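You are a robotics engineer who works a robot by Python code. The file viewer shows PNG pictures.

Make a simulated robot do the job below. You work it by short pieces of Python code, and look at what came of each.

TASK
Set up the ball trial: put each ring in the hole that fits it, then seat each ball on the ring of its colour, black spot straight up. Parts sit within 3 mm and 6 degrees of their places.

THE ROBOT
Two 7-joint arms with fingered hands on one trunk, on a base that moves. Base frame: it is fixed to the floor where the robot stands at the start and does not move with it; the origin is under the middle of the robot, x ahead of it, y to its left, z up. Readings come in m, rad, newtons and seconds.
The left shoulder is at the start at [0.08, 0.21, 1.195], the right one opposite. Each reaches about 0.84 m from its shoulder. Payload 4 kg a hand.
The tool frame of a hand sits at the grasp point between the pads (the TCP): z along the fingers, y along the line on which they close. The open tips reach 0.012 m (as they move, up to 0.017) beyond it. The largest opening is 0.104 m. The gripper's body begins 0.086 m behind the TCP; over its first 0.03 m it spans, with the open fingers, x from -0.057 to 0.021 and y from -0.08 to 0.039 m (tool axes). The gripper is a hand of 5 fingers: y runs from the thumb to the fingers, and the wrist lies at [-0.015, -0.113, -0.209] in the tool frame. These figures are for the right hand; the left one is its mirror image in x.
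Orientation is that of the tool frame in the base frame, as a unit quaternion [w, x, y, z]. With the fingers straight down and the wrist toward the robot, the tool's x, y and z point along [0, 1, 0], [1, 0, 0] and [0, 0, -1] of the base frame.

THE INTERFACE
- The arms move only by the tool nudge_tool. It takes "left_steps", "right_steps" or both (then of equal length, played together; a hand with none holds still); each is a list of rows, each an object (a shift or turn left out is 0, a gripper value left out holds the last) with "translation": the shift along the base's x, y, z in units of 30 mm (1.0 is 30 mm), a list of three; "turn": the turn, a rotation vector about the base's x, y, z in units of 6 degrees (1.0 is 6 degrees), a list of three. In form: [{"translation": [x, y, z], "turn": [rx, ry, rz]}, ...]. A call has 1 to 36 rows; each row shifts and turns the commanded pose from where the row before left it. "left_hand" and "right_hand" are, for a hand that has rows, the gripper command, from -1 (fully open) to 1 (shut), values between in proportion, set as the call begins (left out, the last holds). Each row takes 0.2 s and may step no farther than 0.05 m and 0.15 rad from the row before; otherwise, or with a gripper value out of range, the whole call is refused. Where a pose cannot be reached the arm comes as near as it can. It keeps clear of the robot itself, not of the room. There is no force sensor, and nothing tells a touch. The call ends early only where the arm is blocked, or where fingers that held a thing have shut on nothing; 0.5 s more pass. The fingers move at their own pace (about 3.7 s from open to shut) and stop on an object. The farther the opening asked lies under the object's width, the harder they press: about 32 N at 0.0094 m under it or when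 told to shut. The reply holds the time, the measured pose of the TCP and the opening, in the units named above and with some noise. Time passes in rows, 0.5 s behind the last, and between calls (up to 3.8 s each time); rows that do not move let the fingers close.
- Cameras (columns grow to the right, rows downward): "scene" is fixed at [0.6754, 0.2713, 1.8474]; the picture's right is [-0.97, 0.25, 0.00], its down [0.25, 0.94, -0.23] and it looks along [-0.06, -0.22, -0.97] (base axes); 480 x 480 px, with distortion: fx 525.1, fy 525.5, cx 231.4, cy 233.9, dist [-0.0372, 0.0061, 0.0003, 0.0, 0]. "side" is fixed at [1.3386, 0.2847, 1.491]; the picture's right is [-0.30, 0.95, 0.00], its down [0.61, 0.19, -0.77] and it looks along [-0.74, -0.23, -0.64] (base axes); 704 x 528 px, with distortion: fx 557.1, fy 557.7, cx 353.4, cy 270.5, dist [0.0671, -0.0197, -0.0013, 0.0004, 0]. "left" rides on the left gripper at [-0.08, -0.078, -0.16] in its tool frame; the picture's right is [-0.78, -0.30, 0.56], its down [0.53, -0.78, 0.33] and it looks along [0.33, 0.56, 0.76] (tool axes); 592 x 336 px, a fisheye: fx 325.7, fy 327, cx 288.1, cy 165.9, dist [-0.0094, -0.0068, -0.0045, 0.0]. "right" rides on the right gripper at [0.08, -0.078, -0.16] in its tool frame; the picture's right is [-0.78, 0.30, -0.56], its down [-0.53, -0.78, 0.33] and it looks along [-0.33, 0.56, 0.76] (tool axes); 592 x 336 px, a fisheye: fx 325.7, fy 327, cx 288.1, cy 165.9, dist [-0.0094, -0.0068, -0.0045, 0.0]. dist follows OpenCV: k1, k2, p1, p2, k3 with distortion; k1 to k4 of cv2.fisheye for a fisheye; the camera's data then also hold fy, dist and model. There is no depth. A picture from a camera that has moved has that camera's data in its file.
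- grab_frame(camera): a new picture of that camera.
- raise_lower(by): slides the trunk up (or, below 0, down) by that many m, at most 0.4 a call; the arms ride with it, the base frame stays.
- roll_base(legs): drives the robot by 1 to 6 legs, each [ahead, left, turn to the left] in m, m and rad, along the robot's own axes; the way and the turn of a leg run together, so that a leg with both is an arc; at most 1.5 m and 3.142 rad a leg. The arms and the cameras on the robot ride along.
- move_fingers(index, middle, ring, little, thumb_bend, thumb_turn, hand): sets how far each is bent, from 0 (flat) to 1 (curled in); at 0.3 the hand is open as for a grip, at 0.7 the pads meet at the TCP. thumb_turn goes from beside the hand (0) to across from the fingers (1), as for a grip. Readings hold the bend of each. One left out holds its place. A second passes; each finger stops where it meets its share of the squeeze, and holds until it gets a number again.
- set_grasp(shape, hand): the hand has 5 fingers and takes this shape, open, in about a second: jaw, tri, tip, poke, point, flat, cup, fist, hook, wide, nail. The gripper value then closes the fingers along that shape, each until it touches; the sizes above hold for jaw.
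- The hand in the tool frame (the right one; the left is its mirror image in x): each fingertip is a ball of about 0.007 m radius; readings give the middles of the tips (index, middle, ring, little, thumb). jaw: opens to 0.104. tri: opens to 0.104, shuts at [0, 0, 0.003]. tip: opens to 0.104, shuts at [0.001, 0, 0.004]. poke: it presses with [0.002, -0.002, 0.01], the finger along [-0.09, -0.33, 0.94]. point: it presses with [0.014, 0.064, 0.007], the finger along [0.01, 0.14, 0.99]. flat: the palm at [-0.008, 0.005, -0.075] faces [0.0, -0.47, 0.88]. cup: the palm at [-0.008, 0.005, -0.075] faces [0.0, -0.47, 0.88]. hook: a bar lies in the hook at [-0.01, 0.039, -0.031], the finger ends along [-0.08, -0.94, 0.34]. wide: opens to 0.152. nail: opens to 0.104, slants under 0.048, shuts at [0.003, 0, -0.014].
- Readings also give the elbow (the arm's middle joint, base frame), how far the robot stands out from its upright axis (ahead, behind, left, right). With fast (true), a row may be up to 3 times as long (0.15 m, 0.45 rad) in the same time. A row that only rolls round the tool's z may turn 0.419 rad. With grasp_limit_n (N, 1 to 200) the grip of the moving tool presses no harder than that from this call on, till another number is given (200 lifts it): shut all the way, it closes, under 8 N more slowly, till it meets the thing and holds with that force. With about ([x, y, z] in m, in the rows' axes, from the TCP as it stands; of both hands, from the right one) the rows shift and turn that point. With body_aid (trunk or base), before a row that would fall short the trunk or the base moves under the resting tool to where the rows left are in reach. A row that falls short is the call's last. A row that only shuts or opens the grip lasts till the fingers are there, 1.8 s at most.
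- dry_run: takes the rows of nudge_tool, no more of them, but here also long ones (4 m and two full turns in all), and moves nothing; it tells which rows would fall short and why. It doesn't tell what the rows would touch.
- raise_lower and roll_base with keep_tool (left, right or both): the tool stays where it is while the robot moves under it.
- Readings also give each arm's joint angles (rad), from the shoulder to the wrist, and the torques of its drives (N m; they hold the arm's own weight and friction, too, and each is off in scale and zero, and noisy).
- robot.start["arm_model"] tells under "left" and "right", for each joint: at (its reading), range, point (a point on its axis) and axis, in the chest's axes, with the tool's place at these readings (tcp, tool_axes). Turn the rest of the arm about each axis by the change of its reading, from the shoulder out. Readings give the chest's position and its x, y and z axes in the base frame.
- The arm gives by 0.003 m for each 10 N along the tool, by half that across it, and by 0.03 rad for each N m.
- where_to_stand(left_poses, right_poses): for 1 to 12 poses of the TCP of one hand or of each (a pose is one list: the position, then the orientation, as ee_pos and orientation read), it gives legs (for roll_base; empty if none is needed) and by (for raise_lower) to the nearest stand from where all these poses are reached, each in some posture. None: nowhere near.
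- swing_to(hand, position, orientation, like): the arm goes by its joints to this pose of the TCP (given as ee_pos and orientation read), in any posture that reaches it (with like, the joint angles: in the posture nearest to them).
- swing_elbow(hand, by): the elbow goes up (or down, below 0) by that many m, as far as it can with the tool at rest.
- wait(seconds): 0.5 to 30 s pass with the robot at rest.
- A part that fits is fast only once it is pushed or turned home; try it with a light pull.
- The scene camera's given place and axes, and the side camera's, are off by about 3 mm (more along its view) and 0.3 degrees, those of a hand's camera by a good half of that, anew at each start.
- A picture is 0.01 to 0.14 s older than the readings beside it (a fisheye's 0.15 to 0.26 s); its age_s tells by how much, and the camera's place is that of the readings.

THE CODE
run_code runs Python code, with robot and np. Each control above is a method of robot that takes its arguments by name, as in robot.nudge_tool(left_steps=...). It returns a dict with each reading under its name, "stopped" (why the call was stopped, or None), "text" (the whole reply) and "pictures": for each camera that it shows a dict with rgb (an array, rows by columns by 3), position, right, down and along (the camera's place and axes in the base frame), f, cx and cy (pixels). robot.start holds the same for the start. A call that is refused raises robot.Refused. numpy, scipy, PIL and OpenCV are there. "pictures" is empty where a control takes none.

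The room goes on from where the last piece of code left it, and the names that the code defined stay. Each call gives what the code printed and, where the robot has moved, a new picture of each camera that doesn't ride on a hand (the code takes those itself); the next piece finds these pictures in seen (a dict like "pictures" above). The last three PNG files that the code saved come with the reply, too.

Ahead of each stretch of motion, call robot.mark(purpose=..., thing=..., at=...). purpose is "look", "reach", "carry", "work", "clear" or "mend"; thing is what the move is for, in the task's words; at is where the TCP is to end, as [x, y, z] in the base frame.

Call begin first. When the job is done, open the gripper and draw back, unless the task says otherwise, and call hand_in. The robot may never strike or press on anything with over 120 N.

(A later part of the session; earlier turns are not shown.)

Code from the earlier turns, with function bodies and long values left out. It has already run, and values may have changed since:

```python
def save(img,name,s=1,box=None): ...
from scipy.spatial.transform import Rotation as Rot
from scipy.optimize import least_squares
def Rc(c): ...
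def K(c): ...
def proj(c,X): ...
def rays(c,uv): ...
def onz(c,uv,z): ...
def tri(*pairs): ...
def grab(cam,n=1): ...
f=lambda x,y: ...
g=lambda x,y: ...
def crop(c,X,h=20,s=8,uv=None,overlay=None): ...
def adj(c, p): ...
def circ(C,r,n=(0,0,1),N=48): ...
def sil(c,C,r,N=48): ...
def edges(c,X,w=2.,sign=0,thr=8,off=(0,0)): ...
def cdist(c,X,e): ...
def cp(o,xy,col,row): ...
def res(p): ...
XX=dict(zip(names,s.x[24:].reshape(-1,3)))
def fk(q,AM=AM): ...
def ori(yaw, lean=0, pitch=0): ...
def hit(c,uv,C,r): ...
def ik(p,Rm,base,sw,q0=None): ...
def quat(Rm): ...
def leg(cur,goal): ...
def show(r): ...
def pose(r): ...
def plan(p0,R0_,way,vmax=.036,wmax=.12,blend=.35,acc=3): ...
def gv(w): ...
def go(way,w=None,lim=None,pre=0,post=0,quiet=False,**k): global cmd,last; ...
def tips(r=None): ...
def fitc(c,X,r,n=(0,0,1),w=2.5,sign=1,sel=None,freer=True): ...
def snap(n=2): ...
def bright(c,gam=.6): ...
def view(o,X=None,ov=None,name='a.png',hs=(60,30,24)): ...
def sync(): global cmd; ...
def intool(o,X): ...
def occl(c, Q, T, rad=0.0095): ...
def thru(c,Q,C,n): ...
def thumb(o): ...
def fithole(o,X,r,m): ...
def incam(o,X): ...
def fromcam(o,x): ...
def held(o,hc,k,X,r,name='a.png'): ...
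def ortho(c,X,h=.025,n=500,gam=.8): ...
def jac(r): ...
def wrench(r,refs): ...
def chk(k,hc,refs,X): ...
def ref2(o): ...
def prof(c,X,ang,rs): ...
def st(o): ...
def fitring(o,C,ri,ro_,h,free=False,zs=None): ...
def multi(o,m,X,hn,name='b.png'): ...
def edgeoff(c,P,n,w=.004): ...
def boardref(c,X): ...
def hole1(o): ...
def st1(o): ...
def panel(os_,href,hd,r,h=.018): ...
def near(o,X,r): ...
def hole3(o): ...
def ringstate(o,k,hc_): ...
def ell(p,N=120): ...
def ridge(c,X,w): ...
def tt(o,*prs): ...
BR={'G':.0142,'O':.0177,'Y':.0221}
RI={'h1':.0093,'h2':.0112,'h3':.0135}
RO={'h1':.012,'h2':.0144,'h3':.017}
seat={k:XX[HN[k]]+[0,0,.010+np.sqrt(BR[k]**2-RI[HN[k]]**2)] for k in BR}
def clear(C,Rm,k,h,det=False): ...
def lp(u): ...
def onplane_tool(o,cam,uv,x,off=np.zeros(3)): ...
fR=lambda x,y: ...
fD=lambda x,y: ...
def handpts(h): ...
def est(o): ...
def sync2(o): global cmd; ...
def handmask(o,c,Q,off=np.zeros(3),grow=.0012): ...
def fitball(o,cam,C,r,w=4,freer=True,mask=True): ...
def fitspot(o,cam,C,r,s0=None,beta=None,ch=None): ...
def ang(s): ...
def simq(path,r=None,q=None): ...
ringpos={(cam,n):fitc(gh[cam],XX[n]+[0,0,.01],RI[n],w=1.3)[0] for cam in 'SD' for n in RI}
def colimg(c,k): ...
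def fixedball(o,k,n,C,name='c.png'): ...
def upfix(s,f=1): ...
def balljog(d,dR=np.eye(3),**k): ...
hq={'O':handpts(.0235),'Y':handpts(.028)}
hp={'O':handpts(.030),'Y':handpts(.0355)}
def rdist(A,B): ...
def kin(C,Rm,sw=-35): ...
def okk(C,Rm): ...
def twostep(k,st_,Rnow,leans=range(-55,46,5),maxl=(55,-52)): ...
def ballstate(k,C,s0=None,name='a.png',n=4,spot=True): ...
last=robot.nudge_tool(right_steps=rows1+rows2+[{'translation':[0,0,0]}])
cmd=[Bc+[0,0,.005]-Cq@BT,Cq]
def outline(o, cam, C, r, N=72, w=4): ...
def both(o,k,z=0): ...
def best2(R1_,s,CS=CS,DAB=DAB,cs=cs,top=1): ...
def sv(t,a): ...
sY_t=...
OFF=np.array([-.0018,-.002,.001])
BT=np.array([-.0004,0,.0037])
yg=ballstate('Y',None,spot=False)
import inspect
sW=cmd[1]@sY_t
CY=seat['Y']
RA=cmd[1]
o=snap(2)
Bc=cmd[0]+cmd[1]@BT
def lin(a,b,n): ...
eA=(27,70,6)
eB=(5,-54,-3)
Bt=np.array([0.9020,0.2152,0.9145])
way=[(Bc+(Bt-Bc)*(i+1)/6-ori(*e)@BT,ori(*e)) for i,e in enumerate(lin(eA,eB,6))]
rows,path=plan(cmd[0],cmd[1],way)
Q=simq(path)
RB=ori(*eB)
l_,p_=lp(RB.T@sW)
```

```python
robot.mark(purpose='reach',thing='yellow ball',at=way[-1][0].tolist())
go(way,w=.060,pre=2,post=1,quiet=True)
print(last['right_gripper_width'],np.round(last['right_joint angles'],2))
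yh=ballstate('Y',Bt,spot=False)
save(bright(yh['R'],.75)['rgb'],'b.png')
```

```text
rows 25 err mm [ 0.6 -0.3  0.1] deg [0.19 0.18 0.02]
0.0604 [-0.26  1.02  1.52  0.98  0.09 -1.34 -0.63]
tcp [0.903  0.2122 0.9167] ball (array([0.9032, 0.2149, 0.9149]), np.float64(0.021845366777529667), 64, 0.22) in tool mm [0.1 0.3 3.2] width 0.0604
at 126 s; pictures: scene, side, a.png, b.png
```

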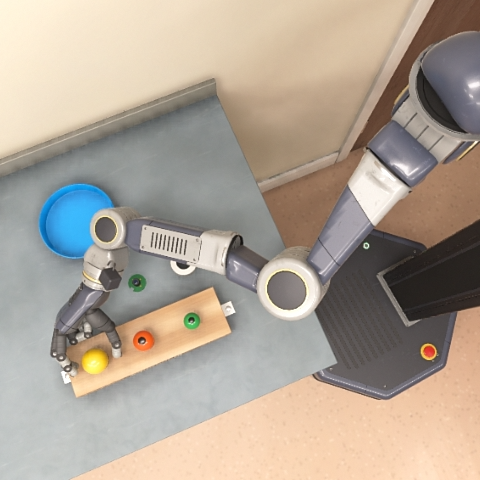

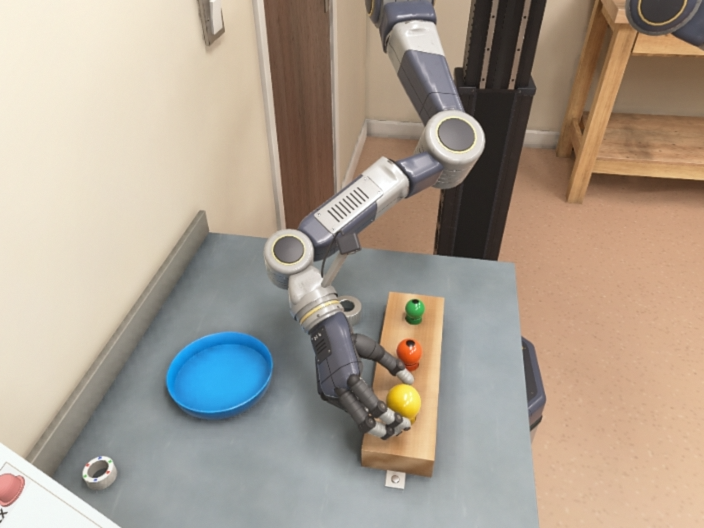

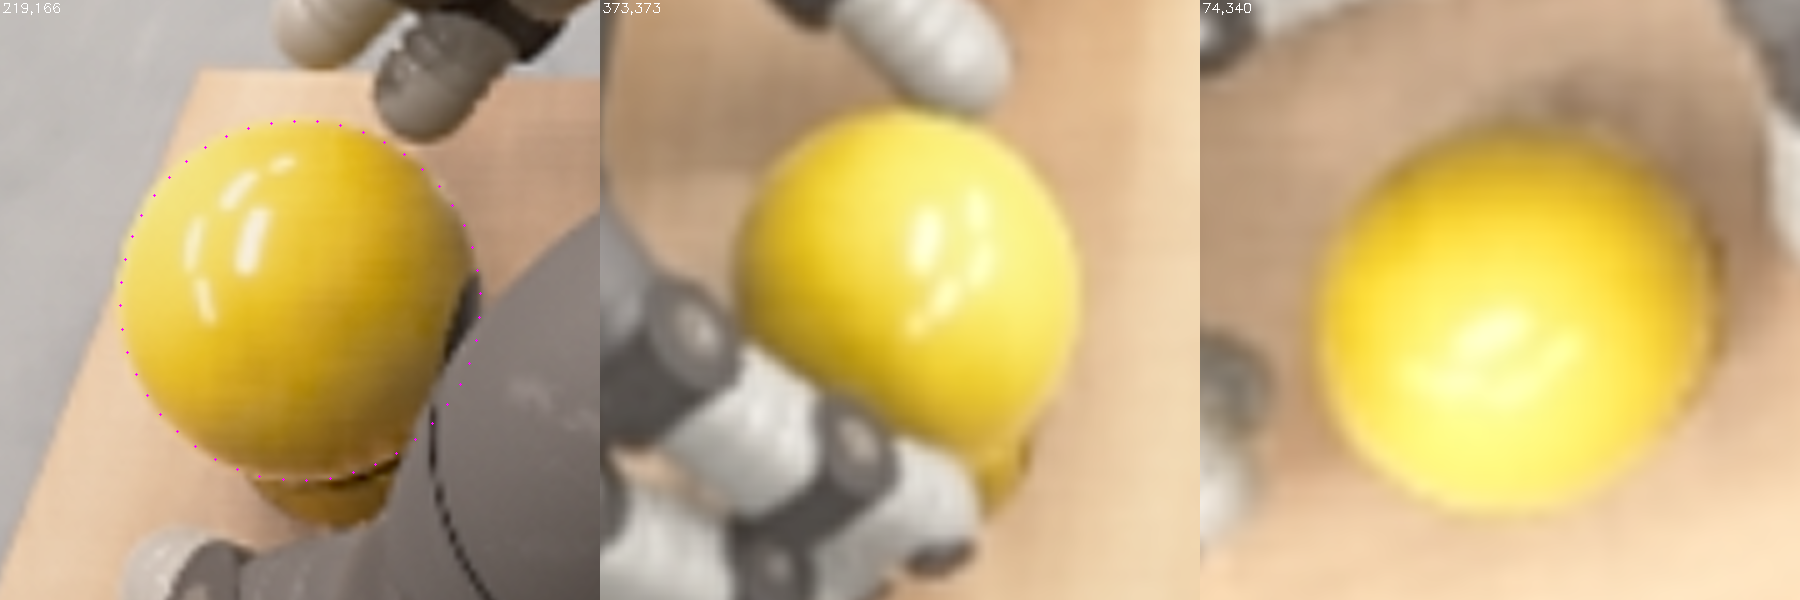

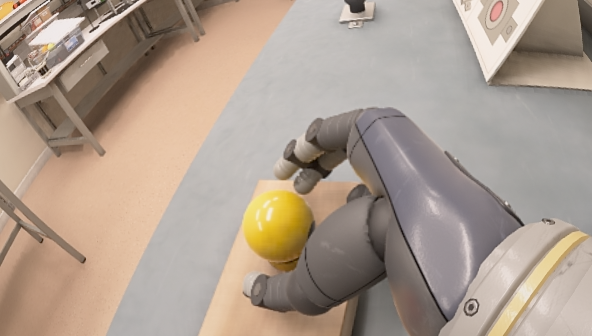

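```python
def spotc(C,r,s,beta=.385,N=40):
    s=np.array(s,float);s/=np.linalg.norm(s);a=np.cross(s,[.3,.5,.8]);a/=np.linalg.norm(a);b=np.cross(s,a);t=np.linspace(0,2*np.pi,N,endpoint=False)
    return C+r*(np.cos(beta)*s+np.sin(beta)*(np.outer(np.cos(t),a)+np.outer(np.sin(t),b)))
im0=crop(bright(yh['R'],.75),yh['ball'],50,7,overlay=[spotc(yh['ball'],BR['Y']*1.02,sW)])
robot.mark(purpose='reach',thing='yellow ball',at=cmd[0].tolist())
go([],w=0,lim=8,post=1,quiet=True)
yi=ballstate('Y',yh['ball'],spot=False)
save(np.hstack([im0,crop(bright(yi['R'],.75),yi['ball'],50,7,overlay=[spotc(yi['ball'],BR['Y']*1.02,sW)])]),'b.png')
```

```text
rows 1 err mm [ 0.8 -0.2  0.1] deg [0.18 0.32 0.1 ]
tcp [0.9028 0.2125 0.9166] ball (array([0.9036, 0.2156, 0.9155]), np.float64(0.021840291128056025), 46, 0.22) in tool mm [0.8 1.  3.1] width 0.0379
at 127 s; pictures: scene, side, a.png, b.png
```

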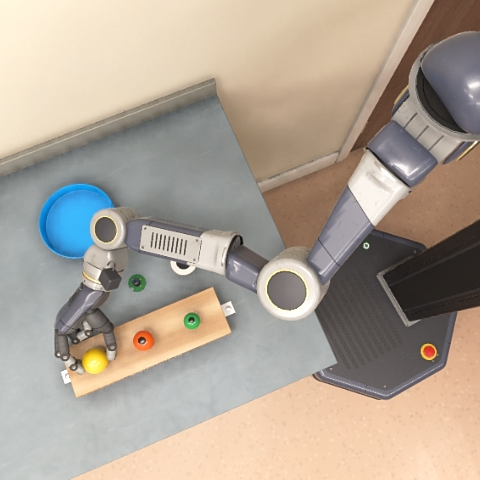

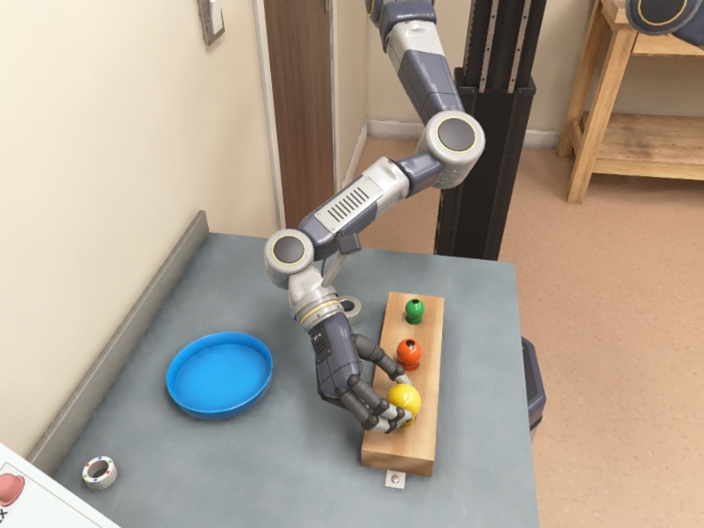

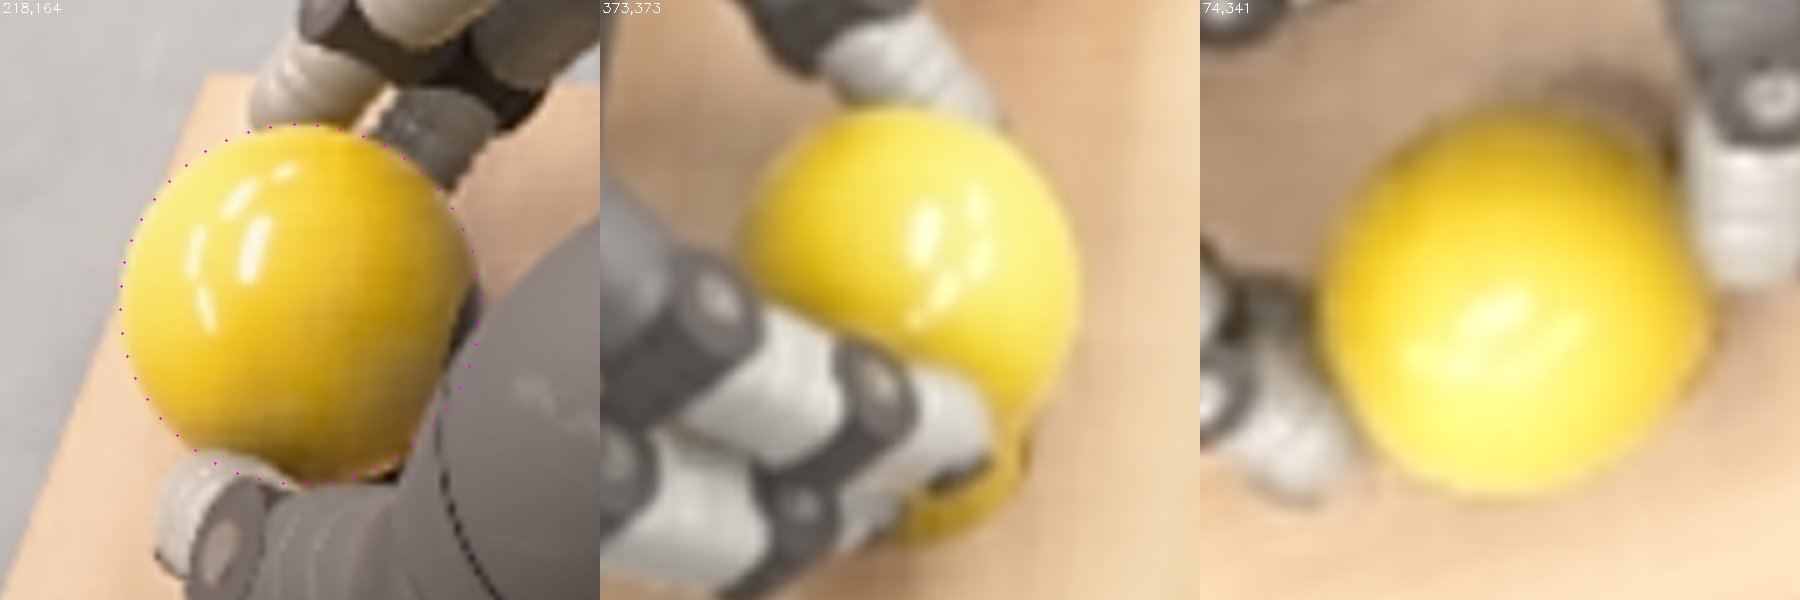

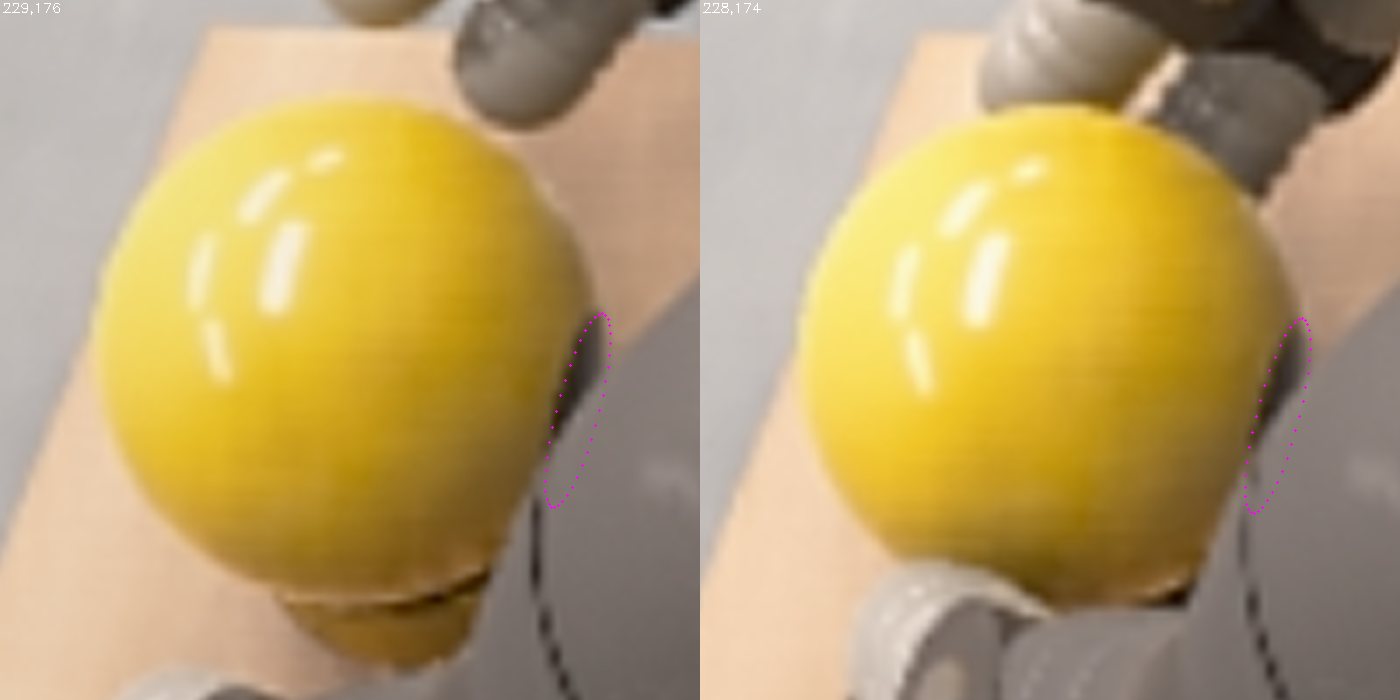

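```python
RB=cmd[1];sY_t2=RB.T@sW;l_,p_=lp(sY_t2);eC=(27,l_,p_);print(eC)
B0=cmd[0]+cmd[1]@BT;B1=seat['Y']+OFF+[0,0,.004]
way=[(cmd[0]+[0,0,.006],RB)]
es=lin(eB,eC,5)
for i,e in enumerate(es):
    u=(i+1)/5;Bp=B0+(B1-B0)*u;Bp[2]=B0[2]+.008 if i<4 else B1[2]
    way.append((Bp-ori(*e)@BT,ori(*e)));print(np.round(e),clear(Bp-OFF,ori(*e),'Y',hq['Y'],True)[:3])
rows,path=plan(cmd[0],cmd[1],way,vmax=.008,wmax=.11);print(len(rows));print(robot.dry_run(right_steps=rows)['text'][:40])
print(np.round([(p+R_@BT-B0)*1e3 for p,R_ in path[:6]],1))
robot.mark(purpose='work',thing='yellow ball',at=way[-1][0].tolist())
go(way,vmax=.008,wmax=.11,post=1,quiet=True)
yj=ballstate('Y',None,spot=False)
print(fixedball(yj,'Y','h3',seat['Y']+[0,0,.004]))
both(yj,'Y',.004)
```

```text
(27, np.float64(45.960392229243766), np.float64(2.7291588375179785))
[  9. -34.  -2.] [(17.1, 'h3', 3), (24.1, 'board', 3), (32.3, 'O', 7)]
[ 14. -14.  -1.] [(19.1, 'h3', 3), (26.2, 'board', 3), (34.3, 'O', 7)]
[18.  6.  0.] [(19.7, 'h3', 0), (26.7, 'board', 0), (34.3, 'O', 7)]
[23. 26.  2.] [(16.4, 'h3', 0), (23.0, 'board', 0), (32.3, 'O', 7)]
[27. 46.  3.] [(10.6, 'h3', 0), (16.4, 'board', 0), (26.7, 'O', 7)]
21
every row is in reach
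right fingertips a
[[0.  0.  1.3]
 [0.  0.  4.9]
 [0.  0.  6.4]
 [0.  0.1 7. ]
 [0.1 0.1 7.5]
 [0.1 0.1 7.9]]
rows 22 err mm [-0.   0.5 -0.5] deg [0.15 0.4  0.06]
tcp [0.9014 0.2195 0.9205] ball (array([0.9028, 0.2177, 0.917 ]), np.float64(0.021775687208032052), 46, 0.24) in tool mm [0.9 0.7 4. ] width 0.037
S (array([0.9024, 0.2207, 0.9173]), np.float64(0.02207004291053477), 27, 0.09)
D (array([0.9035, 0.2201, 0.9182]), np.float64(0.02101839988221408), 32, 0.11)
ball - seat mm [-1.4784  2.7809  2.7533] [array([-0.1, -0.2]), array([0.2, 0. ])]
[-0.0015  0.0028  0.0028]
R (array([0.9028, 0.2175, 0.9174]), np.float64(0.0221), 45, 0.26) spot deg [  5.4 -11.2] (0.6308522011657847, 15, 0.24)
S (array([0.9024, 0.2208, 0.9173]), np.float64(0.0221), 27, 0.09) spot deg [0.5 0.9] (0.3635642304538289, 40, 0.1)
D (array([0.9031, 0.2213, 0.9184]), np.float64(0.0221), 26, 0.13) spot deg [ 1.4 -1.5] (0.3408557469144567, 43, 0.1)
at 132 s; pictures: scene, side, a.png, c.png
```

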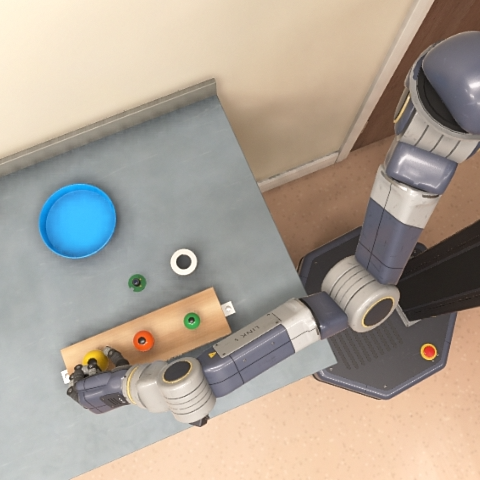

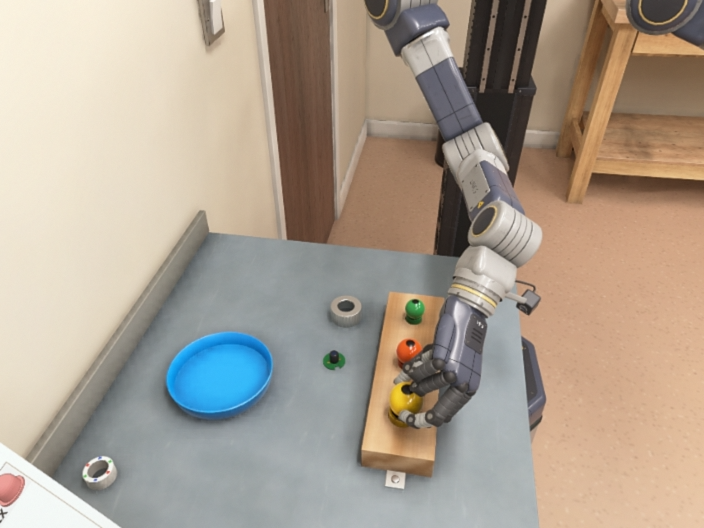

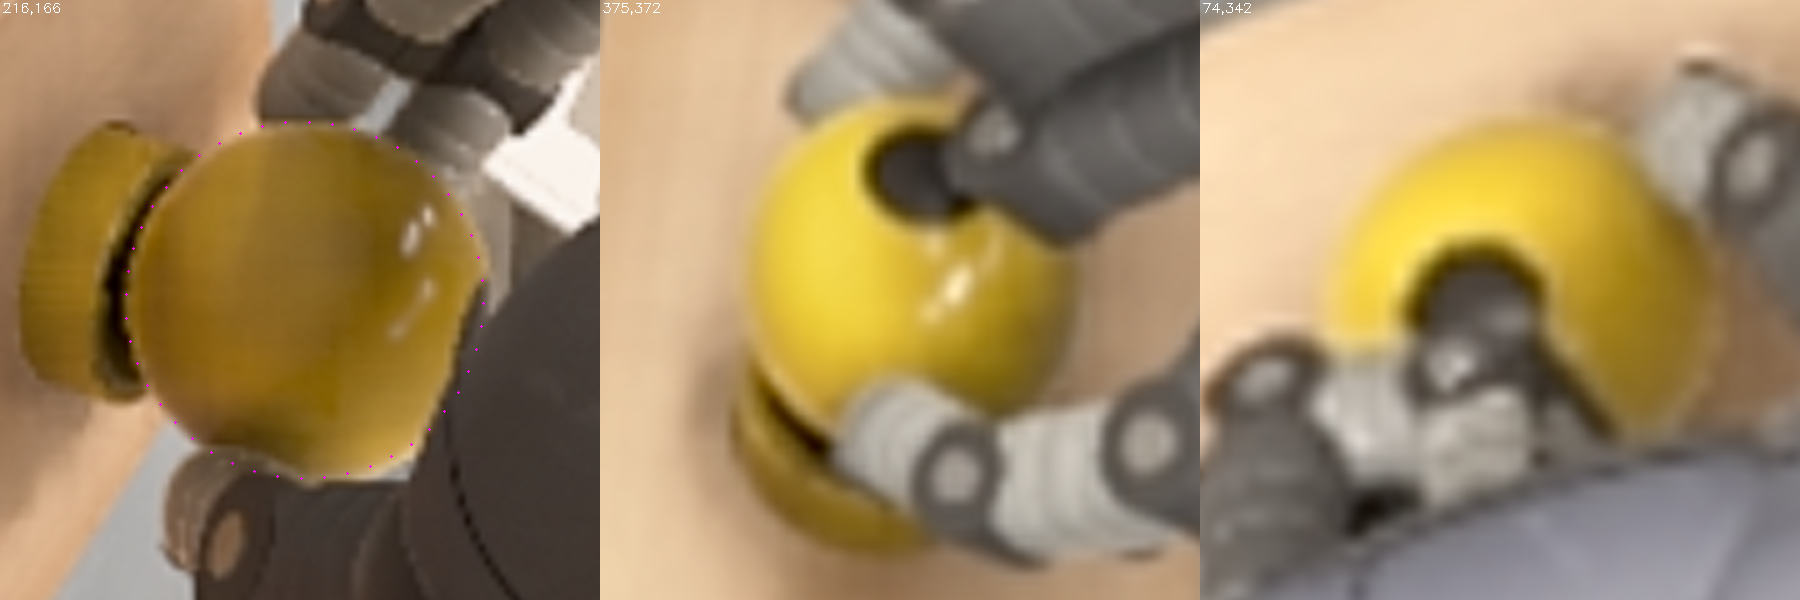

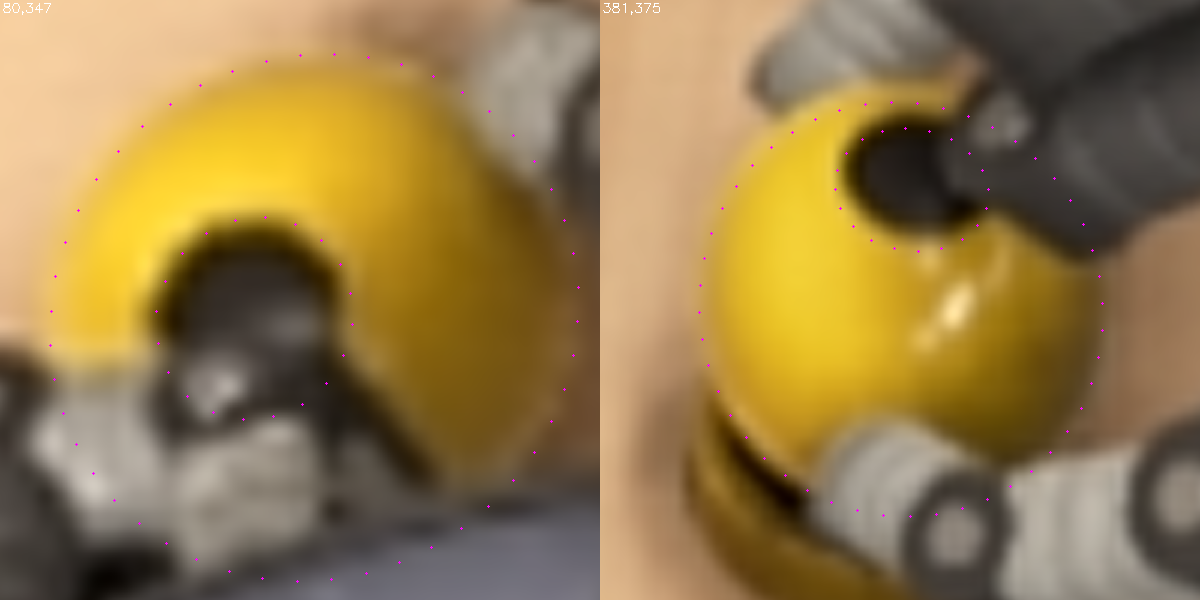

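```python
print(RO,RI)
Xr=XX['h3']+OFF
ov=[circ(Xr,RO['h3']),circ(Xr+[0,0,.01],RO['h3']),circ(Xr+[0,0,.01],RI['h3']),spotc(yj['ball'],BR['Y']*1.02,[0,0,1.]),sil(yj['R'],yj['ball'],.02178)]
Cw=yj['ball']-OFF
save(np.hstack([crop(bright(yj['R'],.7),(yj['ball']+Xr)/2,60,8,overlay=ov)]),'a.png')
save(np.hstack([crop(yj[c],Cw,h,360//h,overlay=[sil(yj[c],Cw,.0218),spotc(Cw,BR['Y']*1.06,[0,0,1.],.355)]) for c,h in (('S',18),('D',24))]),'b.png')
```

```text
{'h1': 0.012, 'h2': 0.0144, 'h3': 0.017} {'h1': 0.0093, 'h2': 0.0112, 'h3': 0.0135}
at 132 s; pictures: a.png, b.png
```

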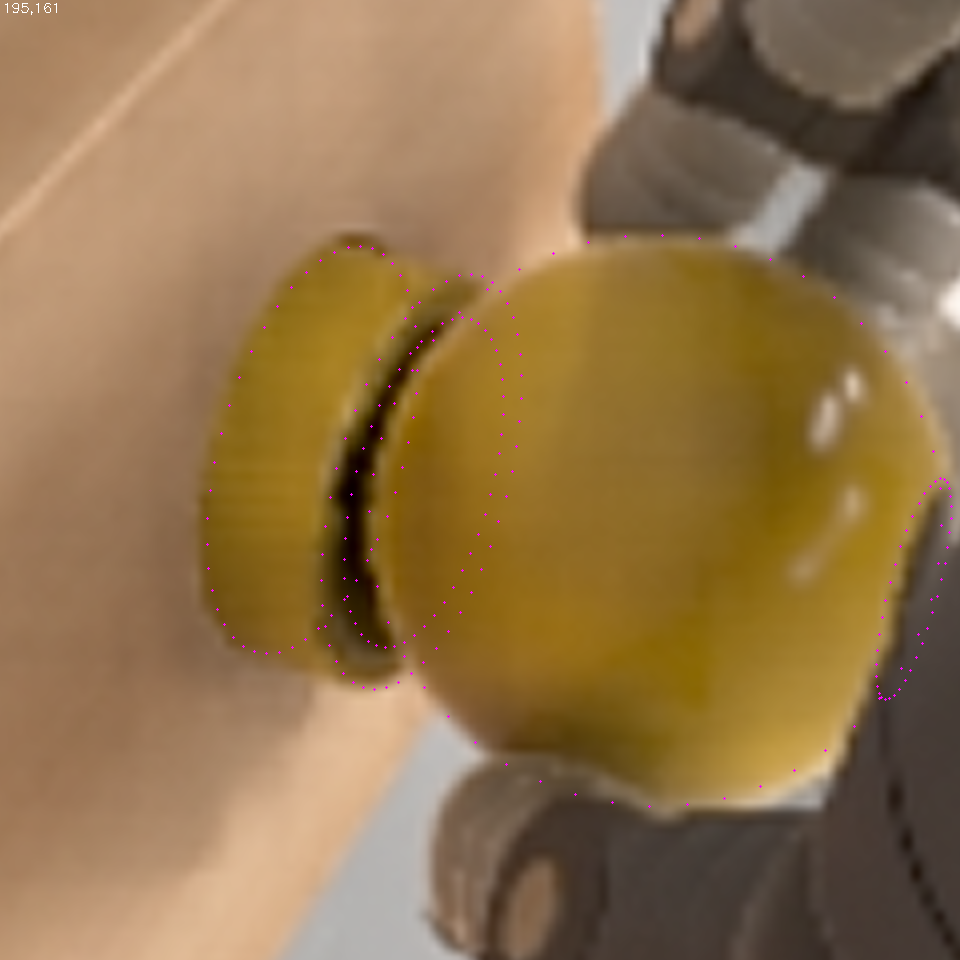

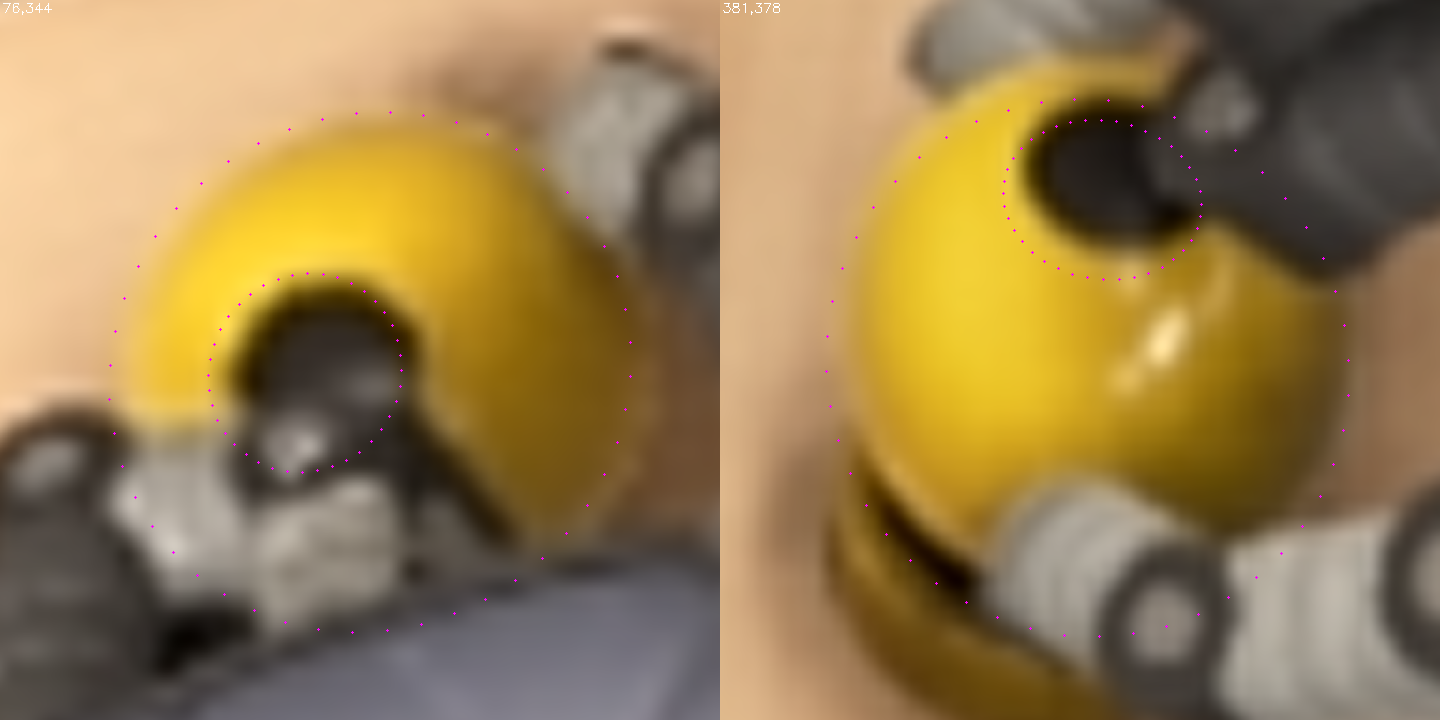

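```python
def yball(o,cam,C,r=.0218,w=1.5):
    c=dict(o[cam]);f=c['rgbf'];y=(f[...,0]+f[...,1])/2-f[...,2];c['rgbf']=np.repeat(y[...,None],3,2)
    C=np.array(C,float);v=C-c['position'];v/=np.linalg.norm(v);a=np.cross(v,[0,0,1.]);a/=np.linalg.norm(a);b=np.cross(v,a);p=np.array([0,0,r])
    for ww in (w,1.5,1.2):
        Q=sil(c,C+p[0]*a+p[1]*b,p[2],72);e,ok=edges(c,Q,ww,sign=1,thr=6);ok&=~handmask(o,c,Q,np.zeros(3) if cam=='R' else -OFF)
        q=least_squares(lambda p:np.r_[cdist(c,sil(c,C+p[0]*a+p[1]*b,p[2],144),e[ok]),(p[2]-r)*1000],p,x_scale=.001,loss='cauchy',f_scale=.3);p=q.x
    return C+p[0]*a+p[1]*b,p[2],int(ok.sum()),round(float(np.median(np.abs(q.fun))),2)
C0=Cw+[-.0018,.001,.0015];res={}
for cam in 'SD':
    b=yball(yj,cam,C0);b2=fitball(yj,cam,b[0],.0218,w=1.2,freer=False);res[cam]=b2
    for bb in (b,b2):
        sp=fitspot(yj,cam,bb[0],BR['Y']*1.055,[0,0,1.],.355);print(cam,bb,np.round(np.degrees(sp[0][:2]),1),sp[1:4])
sh={cam:ringpos[cam,'h3']-(XX['h3']+[0,0,.01]) for cam in 'SD'};print(sh)
cs={cam:dict(yj[cam],position=yj[cam]['position']-sh[cam]) for cam in 'SD'}
cR=dict(yj['R'],position=yj['R']['position']-OFF)
X,e=tri(*[(cs[cam],proj(yj[cam],res[cam][0])[0]) for cam in 'SD']);print((X-seat['Y'])*1e3,e)
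X,e=tri(*[(cs[cam],proj(yj[cam],res[cam][0])[0]) for cam in 'SD'],(cR,proj(yj['R'],yj['ball'])[0]));print((X-seat['Y'])*1e3,e)
# reference: the ball free on its ring
rf={cam:yball(yh,cam,seat['Y']) for cam in 'SD'};print(rf)
X0,e=tri(*[(cs[cam],proj(yh[cam],rf[cam][0])[0]) for cam in 'SD']);print((X0-seat['Y'])*1e3,e)
save(np.hstack([crop(yj[c],res[c][0],h,360//h,overlay=[sil(yj[c],res[c][0],.0218),spotc(res[c][0],BR['Y']*1.055,[0,0,1.],.355)]) for c,h in (('S',18),('D',24))]),'b.png')
```

```text
S (array([0.9028, 0.2207, 0.9175]), np.float64(0.0218), 0, 0.0) [-0.9  1. ] (0.355, 40, 0.11)
S (array([0.9024, 0.2205, 0.9174]), np.float64(0.0218), 28, 0.12) [0.4 1.5] (0.355, 40, 0.11)
D (array([0.9002, 0.2219, 0.9194]), np.float64(0.0218), 1, 0.0) [ 8.1 -2. ] (0.355, 33, 0.11)
D (array([0.9014, 0.221 , 0.9186]), np.float64(0.0218), 26, 0.3) [ 4.6 -0.3] (0.355, 41, 0.2)
{'S': array([-0.0002,  0.0002,  0.    ]), 'D': array([-0.0004, -0.    ,  0.    ])}
[-2.0663  3.2817  4.9908] [array([0. , 0.2]), array([-0.3, -0.1])]
[-2.1196  3.5058  3.6093] [array([0.3, 0.3]), array([-0.1,  0.6]), array([0.8, 1.3])]
{'S': (array([0.9042, 0.2174, 0.914 ]), np.float64(0.0218), 0, 0.0), 'D': (array([0.9042, 0.2174, 0.914 ]), np.float64(0.0218), 0, 0.0)}
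[ 0.2537 -0.1183 -0.1828] [array([-0.,  0.]), array([-0.1, -0. ])]
at 132 s; pictures: b.png
```

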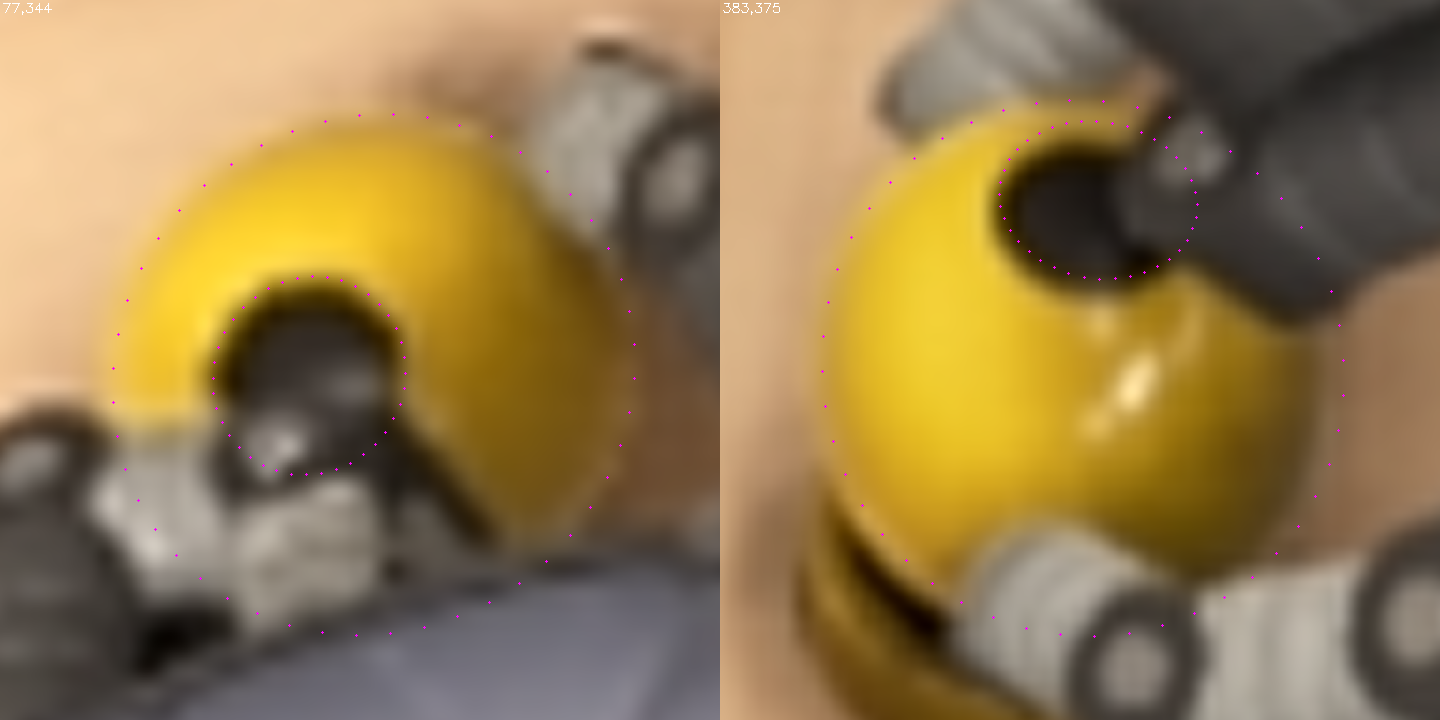

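```python
def yball(o,cam,C,r=.0212,w=1.5):
    c=dict(o[cam]);f=c['rgbf'];y=255*(f[...,1]-f[...,2])/(f[...,1]+20);c['rgbf']=np.repeat(y[...,None],3,2)
    C=np.array(C,float);v=C-c['position'];v/=np.linalg.norm(v);a=np.cross(v,[0,0,1.]);a/=np.linalg.norm(a);b=np.cross(v,a);p=np.array([0,0,r])
    for ww in (w,1.5,1.2):
        Q=sil(c,C+p[0]*a+p[1]*b,p[2],72);e,ok=edges(c,Q,ww,sign=-1,thr=8);ok&=~handmask(o,c,Q,np.zeros(3) if cam=='R' else -OFF)
        q=least_squares(lambda p:np.r_[cdist(c,sil(c,C+p[0]*a+p[1]*b,p[2],144),e[ok]),(p[2]-r)*300],p,x_scale=.001,loss='cauchy',f_scale=.3);p=q.x
    return C+p[0]*a+p[1]*b,p[2],int(ok.sum()),round(float(np.median(np.abs(q.fun))),2)
for cam in 'SD':
    b=yball(yj,cam,C0);res[cam]=b
    sp=fitspot(yj,cam,b[0],BR['Y']*1.055,[0,0,1.],.345);print(cam,b,np.round(np.degrees(sp[0][:2]),1),sp[1:4])
X,e=tri(*[(cs[cam],proj(yj[cam],res[cam][0])[0]) for cam in 'SD']);print((X-seat['Y'])*1e3,e)
X,e=tri(*[(cs[cam],proj(yj[cam],res[cam][0])[0]) for cam in 'SD'],(cR,proj(yj['R'],yj['ball'])[0]));print((X-seat['Y'])*1e3,e)
rf={cam:yball(yh,cam,seat['Y']) for cam in 'SD'};print(rf)
X0,e=tri(*[(cs[cam],proj(yh[cam],rf[cam][0])[0]) for cam in 'SD']);print((X0-seat['Y'])*1e3,e)
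save(np.hstack([crop(yj[c],res[c][0],h,360//h,overlay=[sil(yj[c],res[c][0],res[c][1]),spotc(res[c][0],BR['Y']*1.055,[0,0,1.],.345)]) for c,h in (('S',18),('D',24))]),'b.png')
```

```text
S (array([0.9031, 0.2203, 0.9176]), np.float64(0.021013017270398403), 29, 0.1) [-2.   1.6] (0.345, 39, 0.17)
D (array([0.9018, 0.2199, 0.9184]), np.float64(0.020476536572903586), 39, 0.1) [4.  2.1] (0.345, 43, 0.19)
[-1.3144  2.638   5.3036] [array([-0. , -0.1]), array([ 0.1, -0. ])]
[-1.4384  2.872   3.4923] [array([0.3, 0.1]), array([0.2, 0.9]), array([1. , 1.5])]
{'S': (array([0.9049, 0.2176, 0.9142]), np.float64(0.0217505523738549), 62, 0.23), 'D': (array([0.9036, 0.2169, 0.9146]), np.float64(0.020914380539317767), 37, 0.12)}
[ 0.5321 -0.1739  1.67  ] [array([-0.1, -0.1]), array([0.2, 0. ])]
at 132 s; pictures: b.png
```

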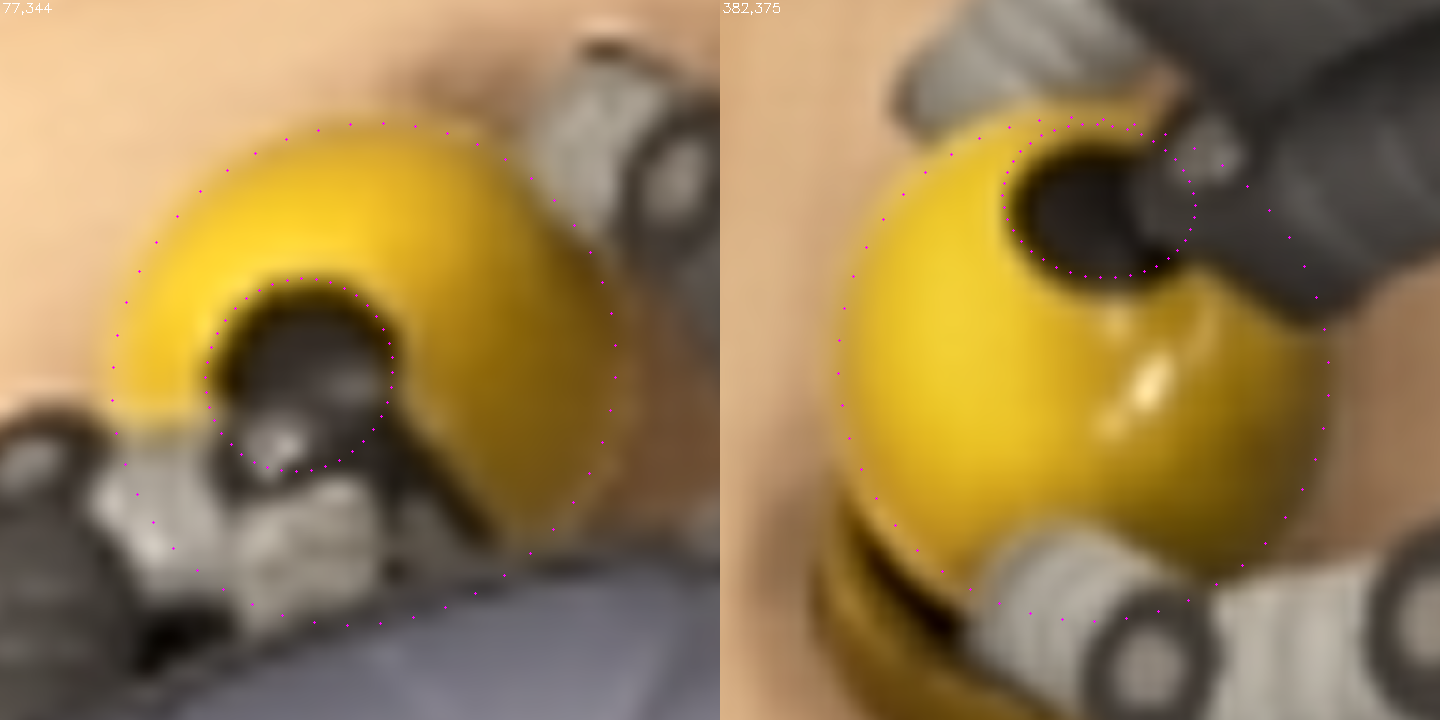

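```python
d=np.array([.0009,-.0027,-.0027]);s=np.array([np.radians(.4),np.radians(1.0),1.]);s/=np.linalg.norm(s)
robot.mark(purpose='carry',thing='yellow ball',at=(cmd[0]+d).tolist())
balljog(d,upfix(s))
print('F',wrench(last,[yj['r']]))
yk=ballstate('Y',None,spot=False)
for cam in 'SD':
    b=yball(yk,cam,seat['Y']);res[cam]=b;b2=fitball(yk,cam,b[0],.0218,w=1.2,freer=False)
    for bb in (b,b2):
        sp=fitspot(yk,cam,bb[0],BR['Y']*1.055,[0,0,1.],.345);print(cam,bb,np.round(np.degrees(sp[0][:2]),1),sp[1:4])
X,e=tri(*[(cs[cam],proj(yk[cam],res[cam][0])[0]) for cam in 'SD']);print((X-seat['Y'])*1e3,e)
ov=[circ(Xr,RO['h3']),circ(Xr+[0,0,.01],RO['h3']),spotc(yk['ball'],BR['Y']*1.02,[0,0,1.]),sil(yk['R'],seat['Y']+OFF,.02182)]
save(crop(bright(yk['R'],.7),(yk['ball']+Xr)/2,62,7,overlay=ov),'b.png')
```

```text
rows 4 err mm [ 0.9 -0.1 -0.2] deg [-0.16  0.25  0.08]
F [-0.1767  0.0632 -0.3635 -0.0595  0.0465  0.0179]
tcp [0.9024 0.2153 0.918 ] ball (array([0.9036, 0.213 , 0.9149]), np.float64(0.022241341885337), 41, 0.22) in tool mm [0.3 0.2 4. ] width 0.0369
S (array([0.9044, 0.2163, 0.9141]), np.float64(0.021020344914917593), 28, 0.08) [-0.7  0.4] (0.345, 40, 0.06)
S (array([0.9034, 0.2163, 0.9139]), np.float64(0.0218), 23, 0.09) [2.2 0.1] (0.345, 41, 0.07)
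D (array([0.9026, 0.2159, 0.9154]), np.float64(0.02052518900258337), 38, 0.09) [4.4 1.7] (0.345, 43, 0.2)
D (array([0.903 , 0.2155, 0.9152]), np.float64(0.0218), 32, 0.23) [3.2 2.3] (0.345, 43, 0.21)
[-0.2441 -1.2961  2.7574] [array([-0. , -0.1]), array([ 0.1, -0. ])]
at 133 s; pictures: scene, side, a.png, b.png
```

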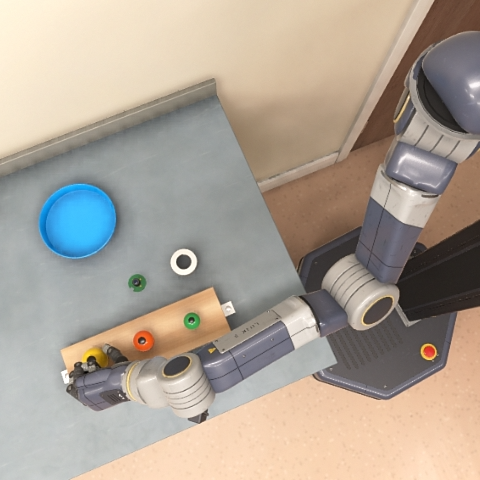

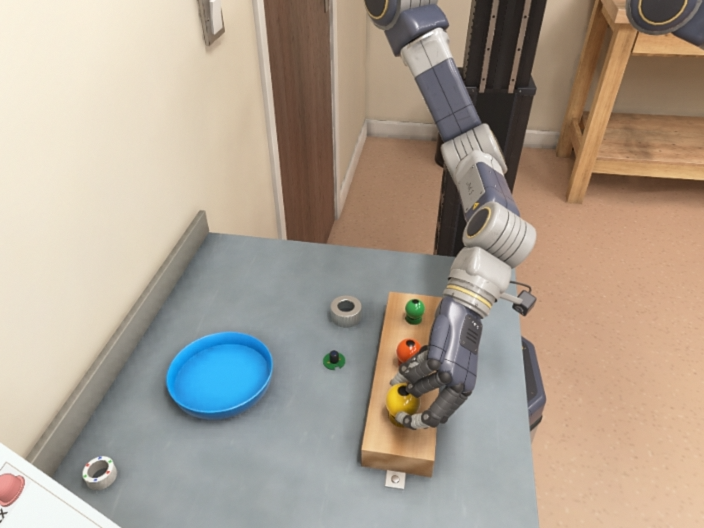

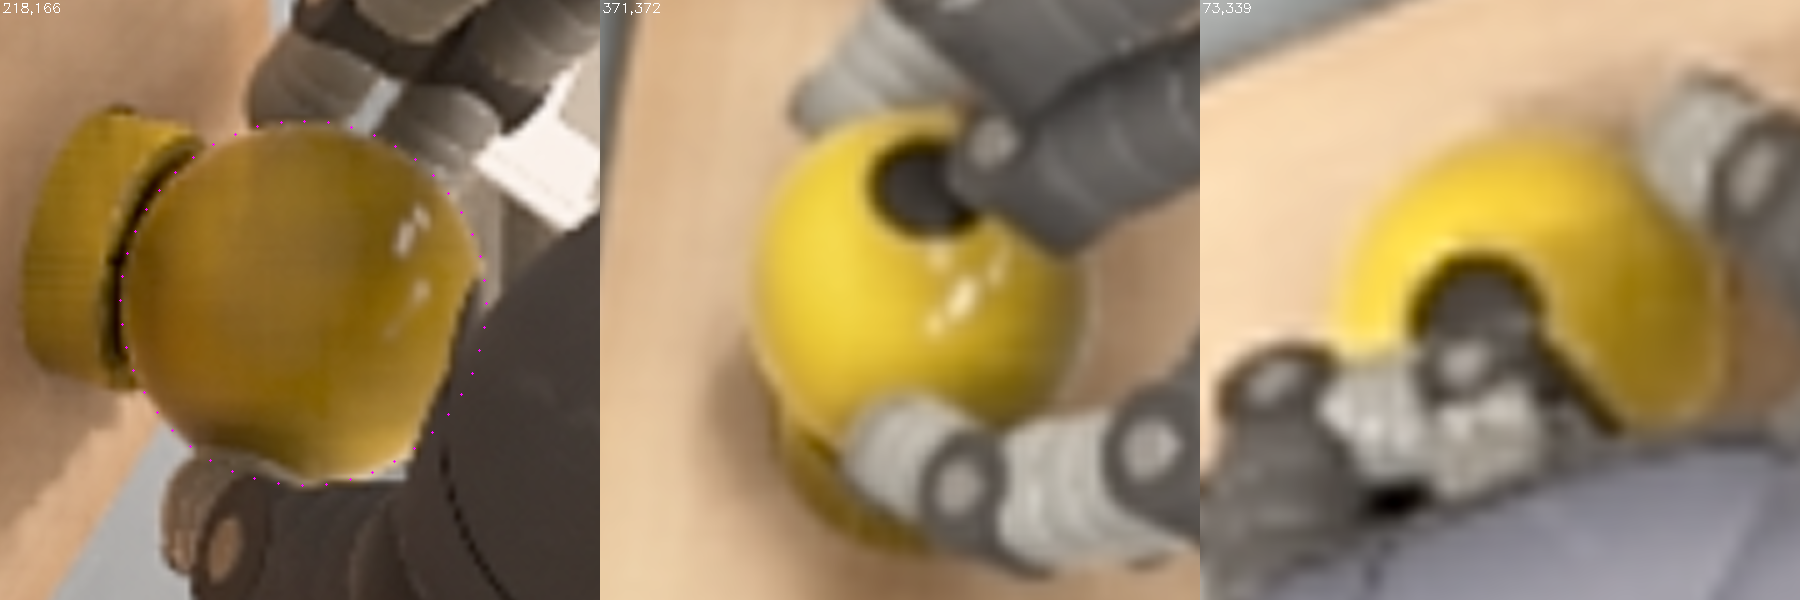

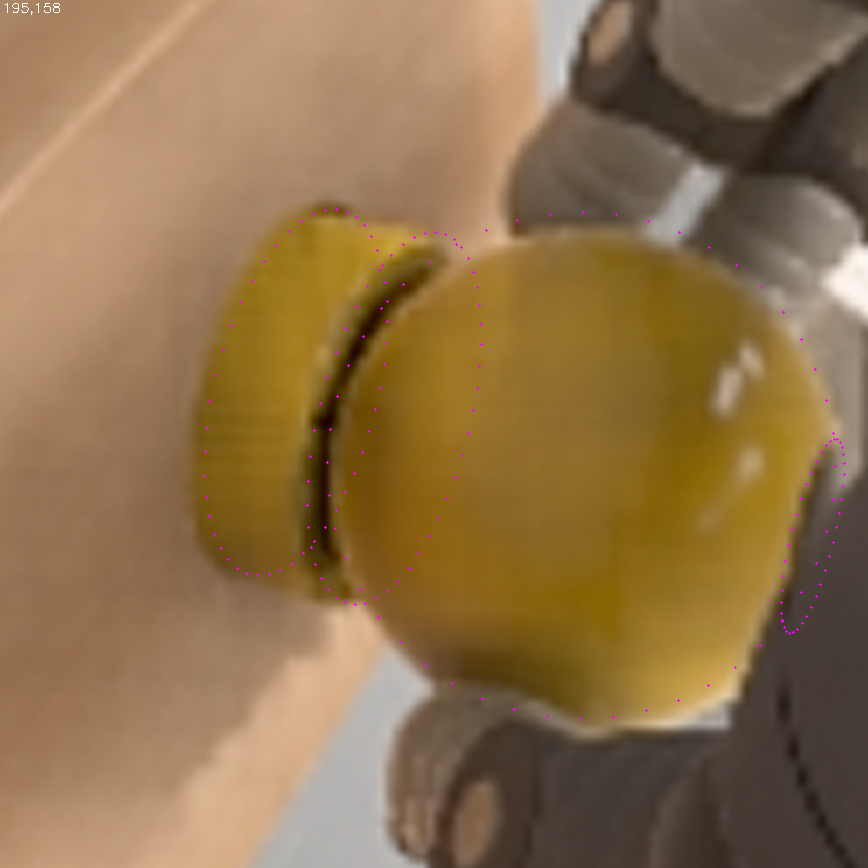

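```python
d=np.array([.0005,.0009,-.0013]);s=np.array([np.radians(1.2),np.radians(.7),1.]);s/=np.linalg.norm(s)
robot.mark(purpose='carry',thing='yellow ball',at=(cmd[0]+d).tolist())
balljog(d,upfix(s))
print('F',wrench(last,[yj['r'],yk['r']]))
def ycheck():
    o=ballstate('Y',None,spot=False)
    for cam in 'SD':
        b=yball(o,cam,seat['Y']);res[cam]=b;b2=fitball(o,cam,b[0],.0218,w=1.2,freer=False)
        for bb in (b,b2):
            sp=fitspot(o,cam,bb[0],BR['Y']*1.055,[0,0,1.],.345);print(cam,bb,np.round(np.degrees(sp[0][:2]),1),sp[1:4])
    X,e=tri(*[(cs[cam],proj(o[cam],res[cam][0])[0]) for cam in 'SD']);print((X-seat['Y'])*1e3,e)
    ov=[circ(Xr,RO['h3']),circ(Xr+[0,0,.01],RO['h3']),spotc(o['ball'],BR['Y']*1.02,[0,0,1.]),sil(o['R'],seat['Y']+OFF,.02182)]
    save(crop(bright(o['R'],.7),(o['ball']+Xr)/2,62,7,overlay=ov),'b.png');return o
yl=ycheck()
```

```text
rows 3 err mm [-0.3  1.1  0.4] deg [-0.19  0.31 -0.03]
F [-0.3831 -0.009   0.3475  0.0146 -0.0009 -0.0041]
tcp [0.9021 0.2168 0.9172] ball (array([0.9036, 0.2146, 0.9147]), np.float64(0.02195877883535187), 41, 0.41) in tool mm [-0.1  0.4  3.7] width 0.0369
S (array([0.9041, 0.2173, 0.914 ]), np.float64(0.020933675287590117), 26, 0.07) [-2.  -0.1] (0.345, 42, 0.15)
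S (array([0.9036, 0.2177, 0.9138]), np.float64(0.0218), 23, 0.11) [-0.7 -1. ] (0.345, 42, 0.1)
D (array([0.9025, 0.2172, 0.9153]), np.float64(0.020647110581340496), 37, 0.15) [3.7 0.9] (0.345, 42, 0.2)
D (array([0.903 , 0.2167, 0.915 ]), np.float64(0.0218), 33, 0.21) [2.  1.9] (0.345, 42, 0.2)
[-0.564  -0.1417  2.3534] [array([-0.,  0.]), array([-0., -0.])]
at 134 s; pictures: scene, side, a.png, b.png
```

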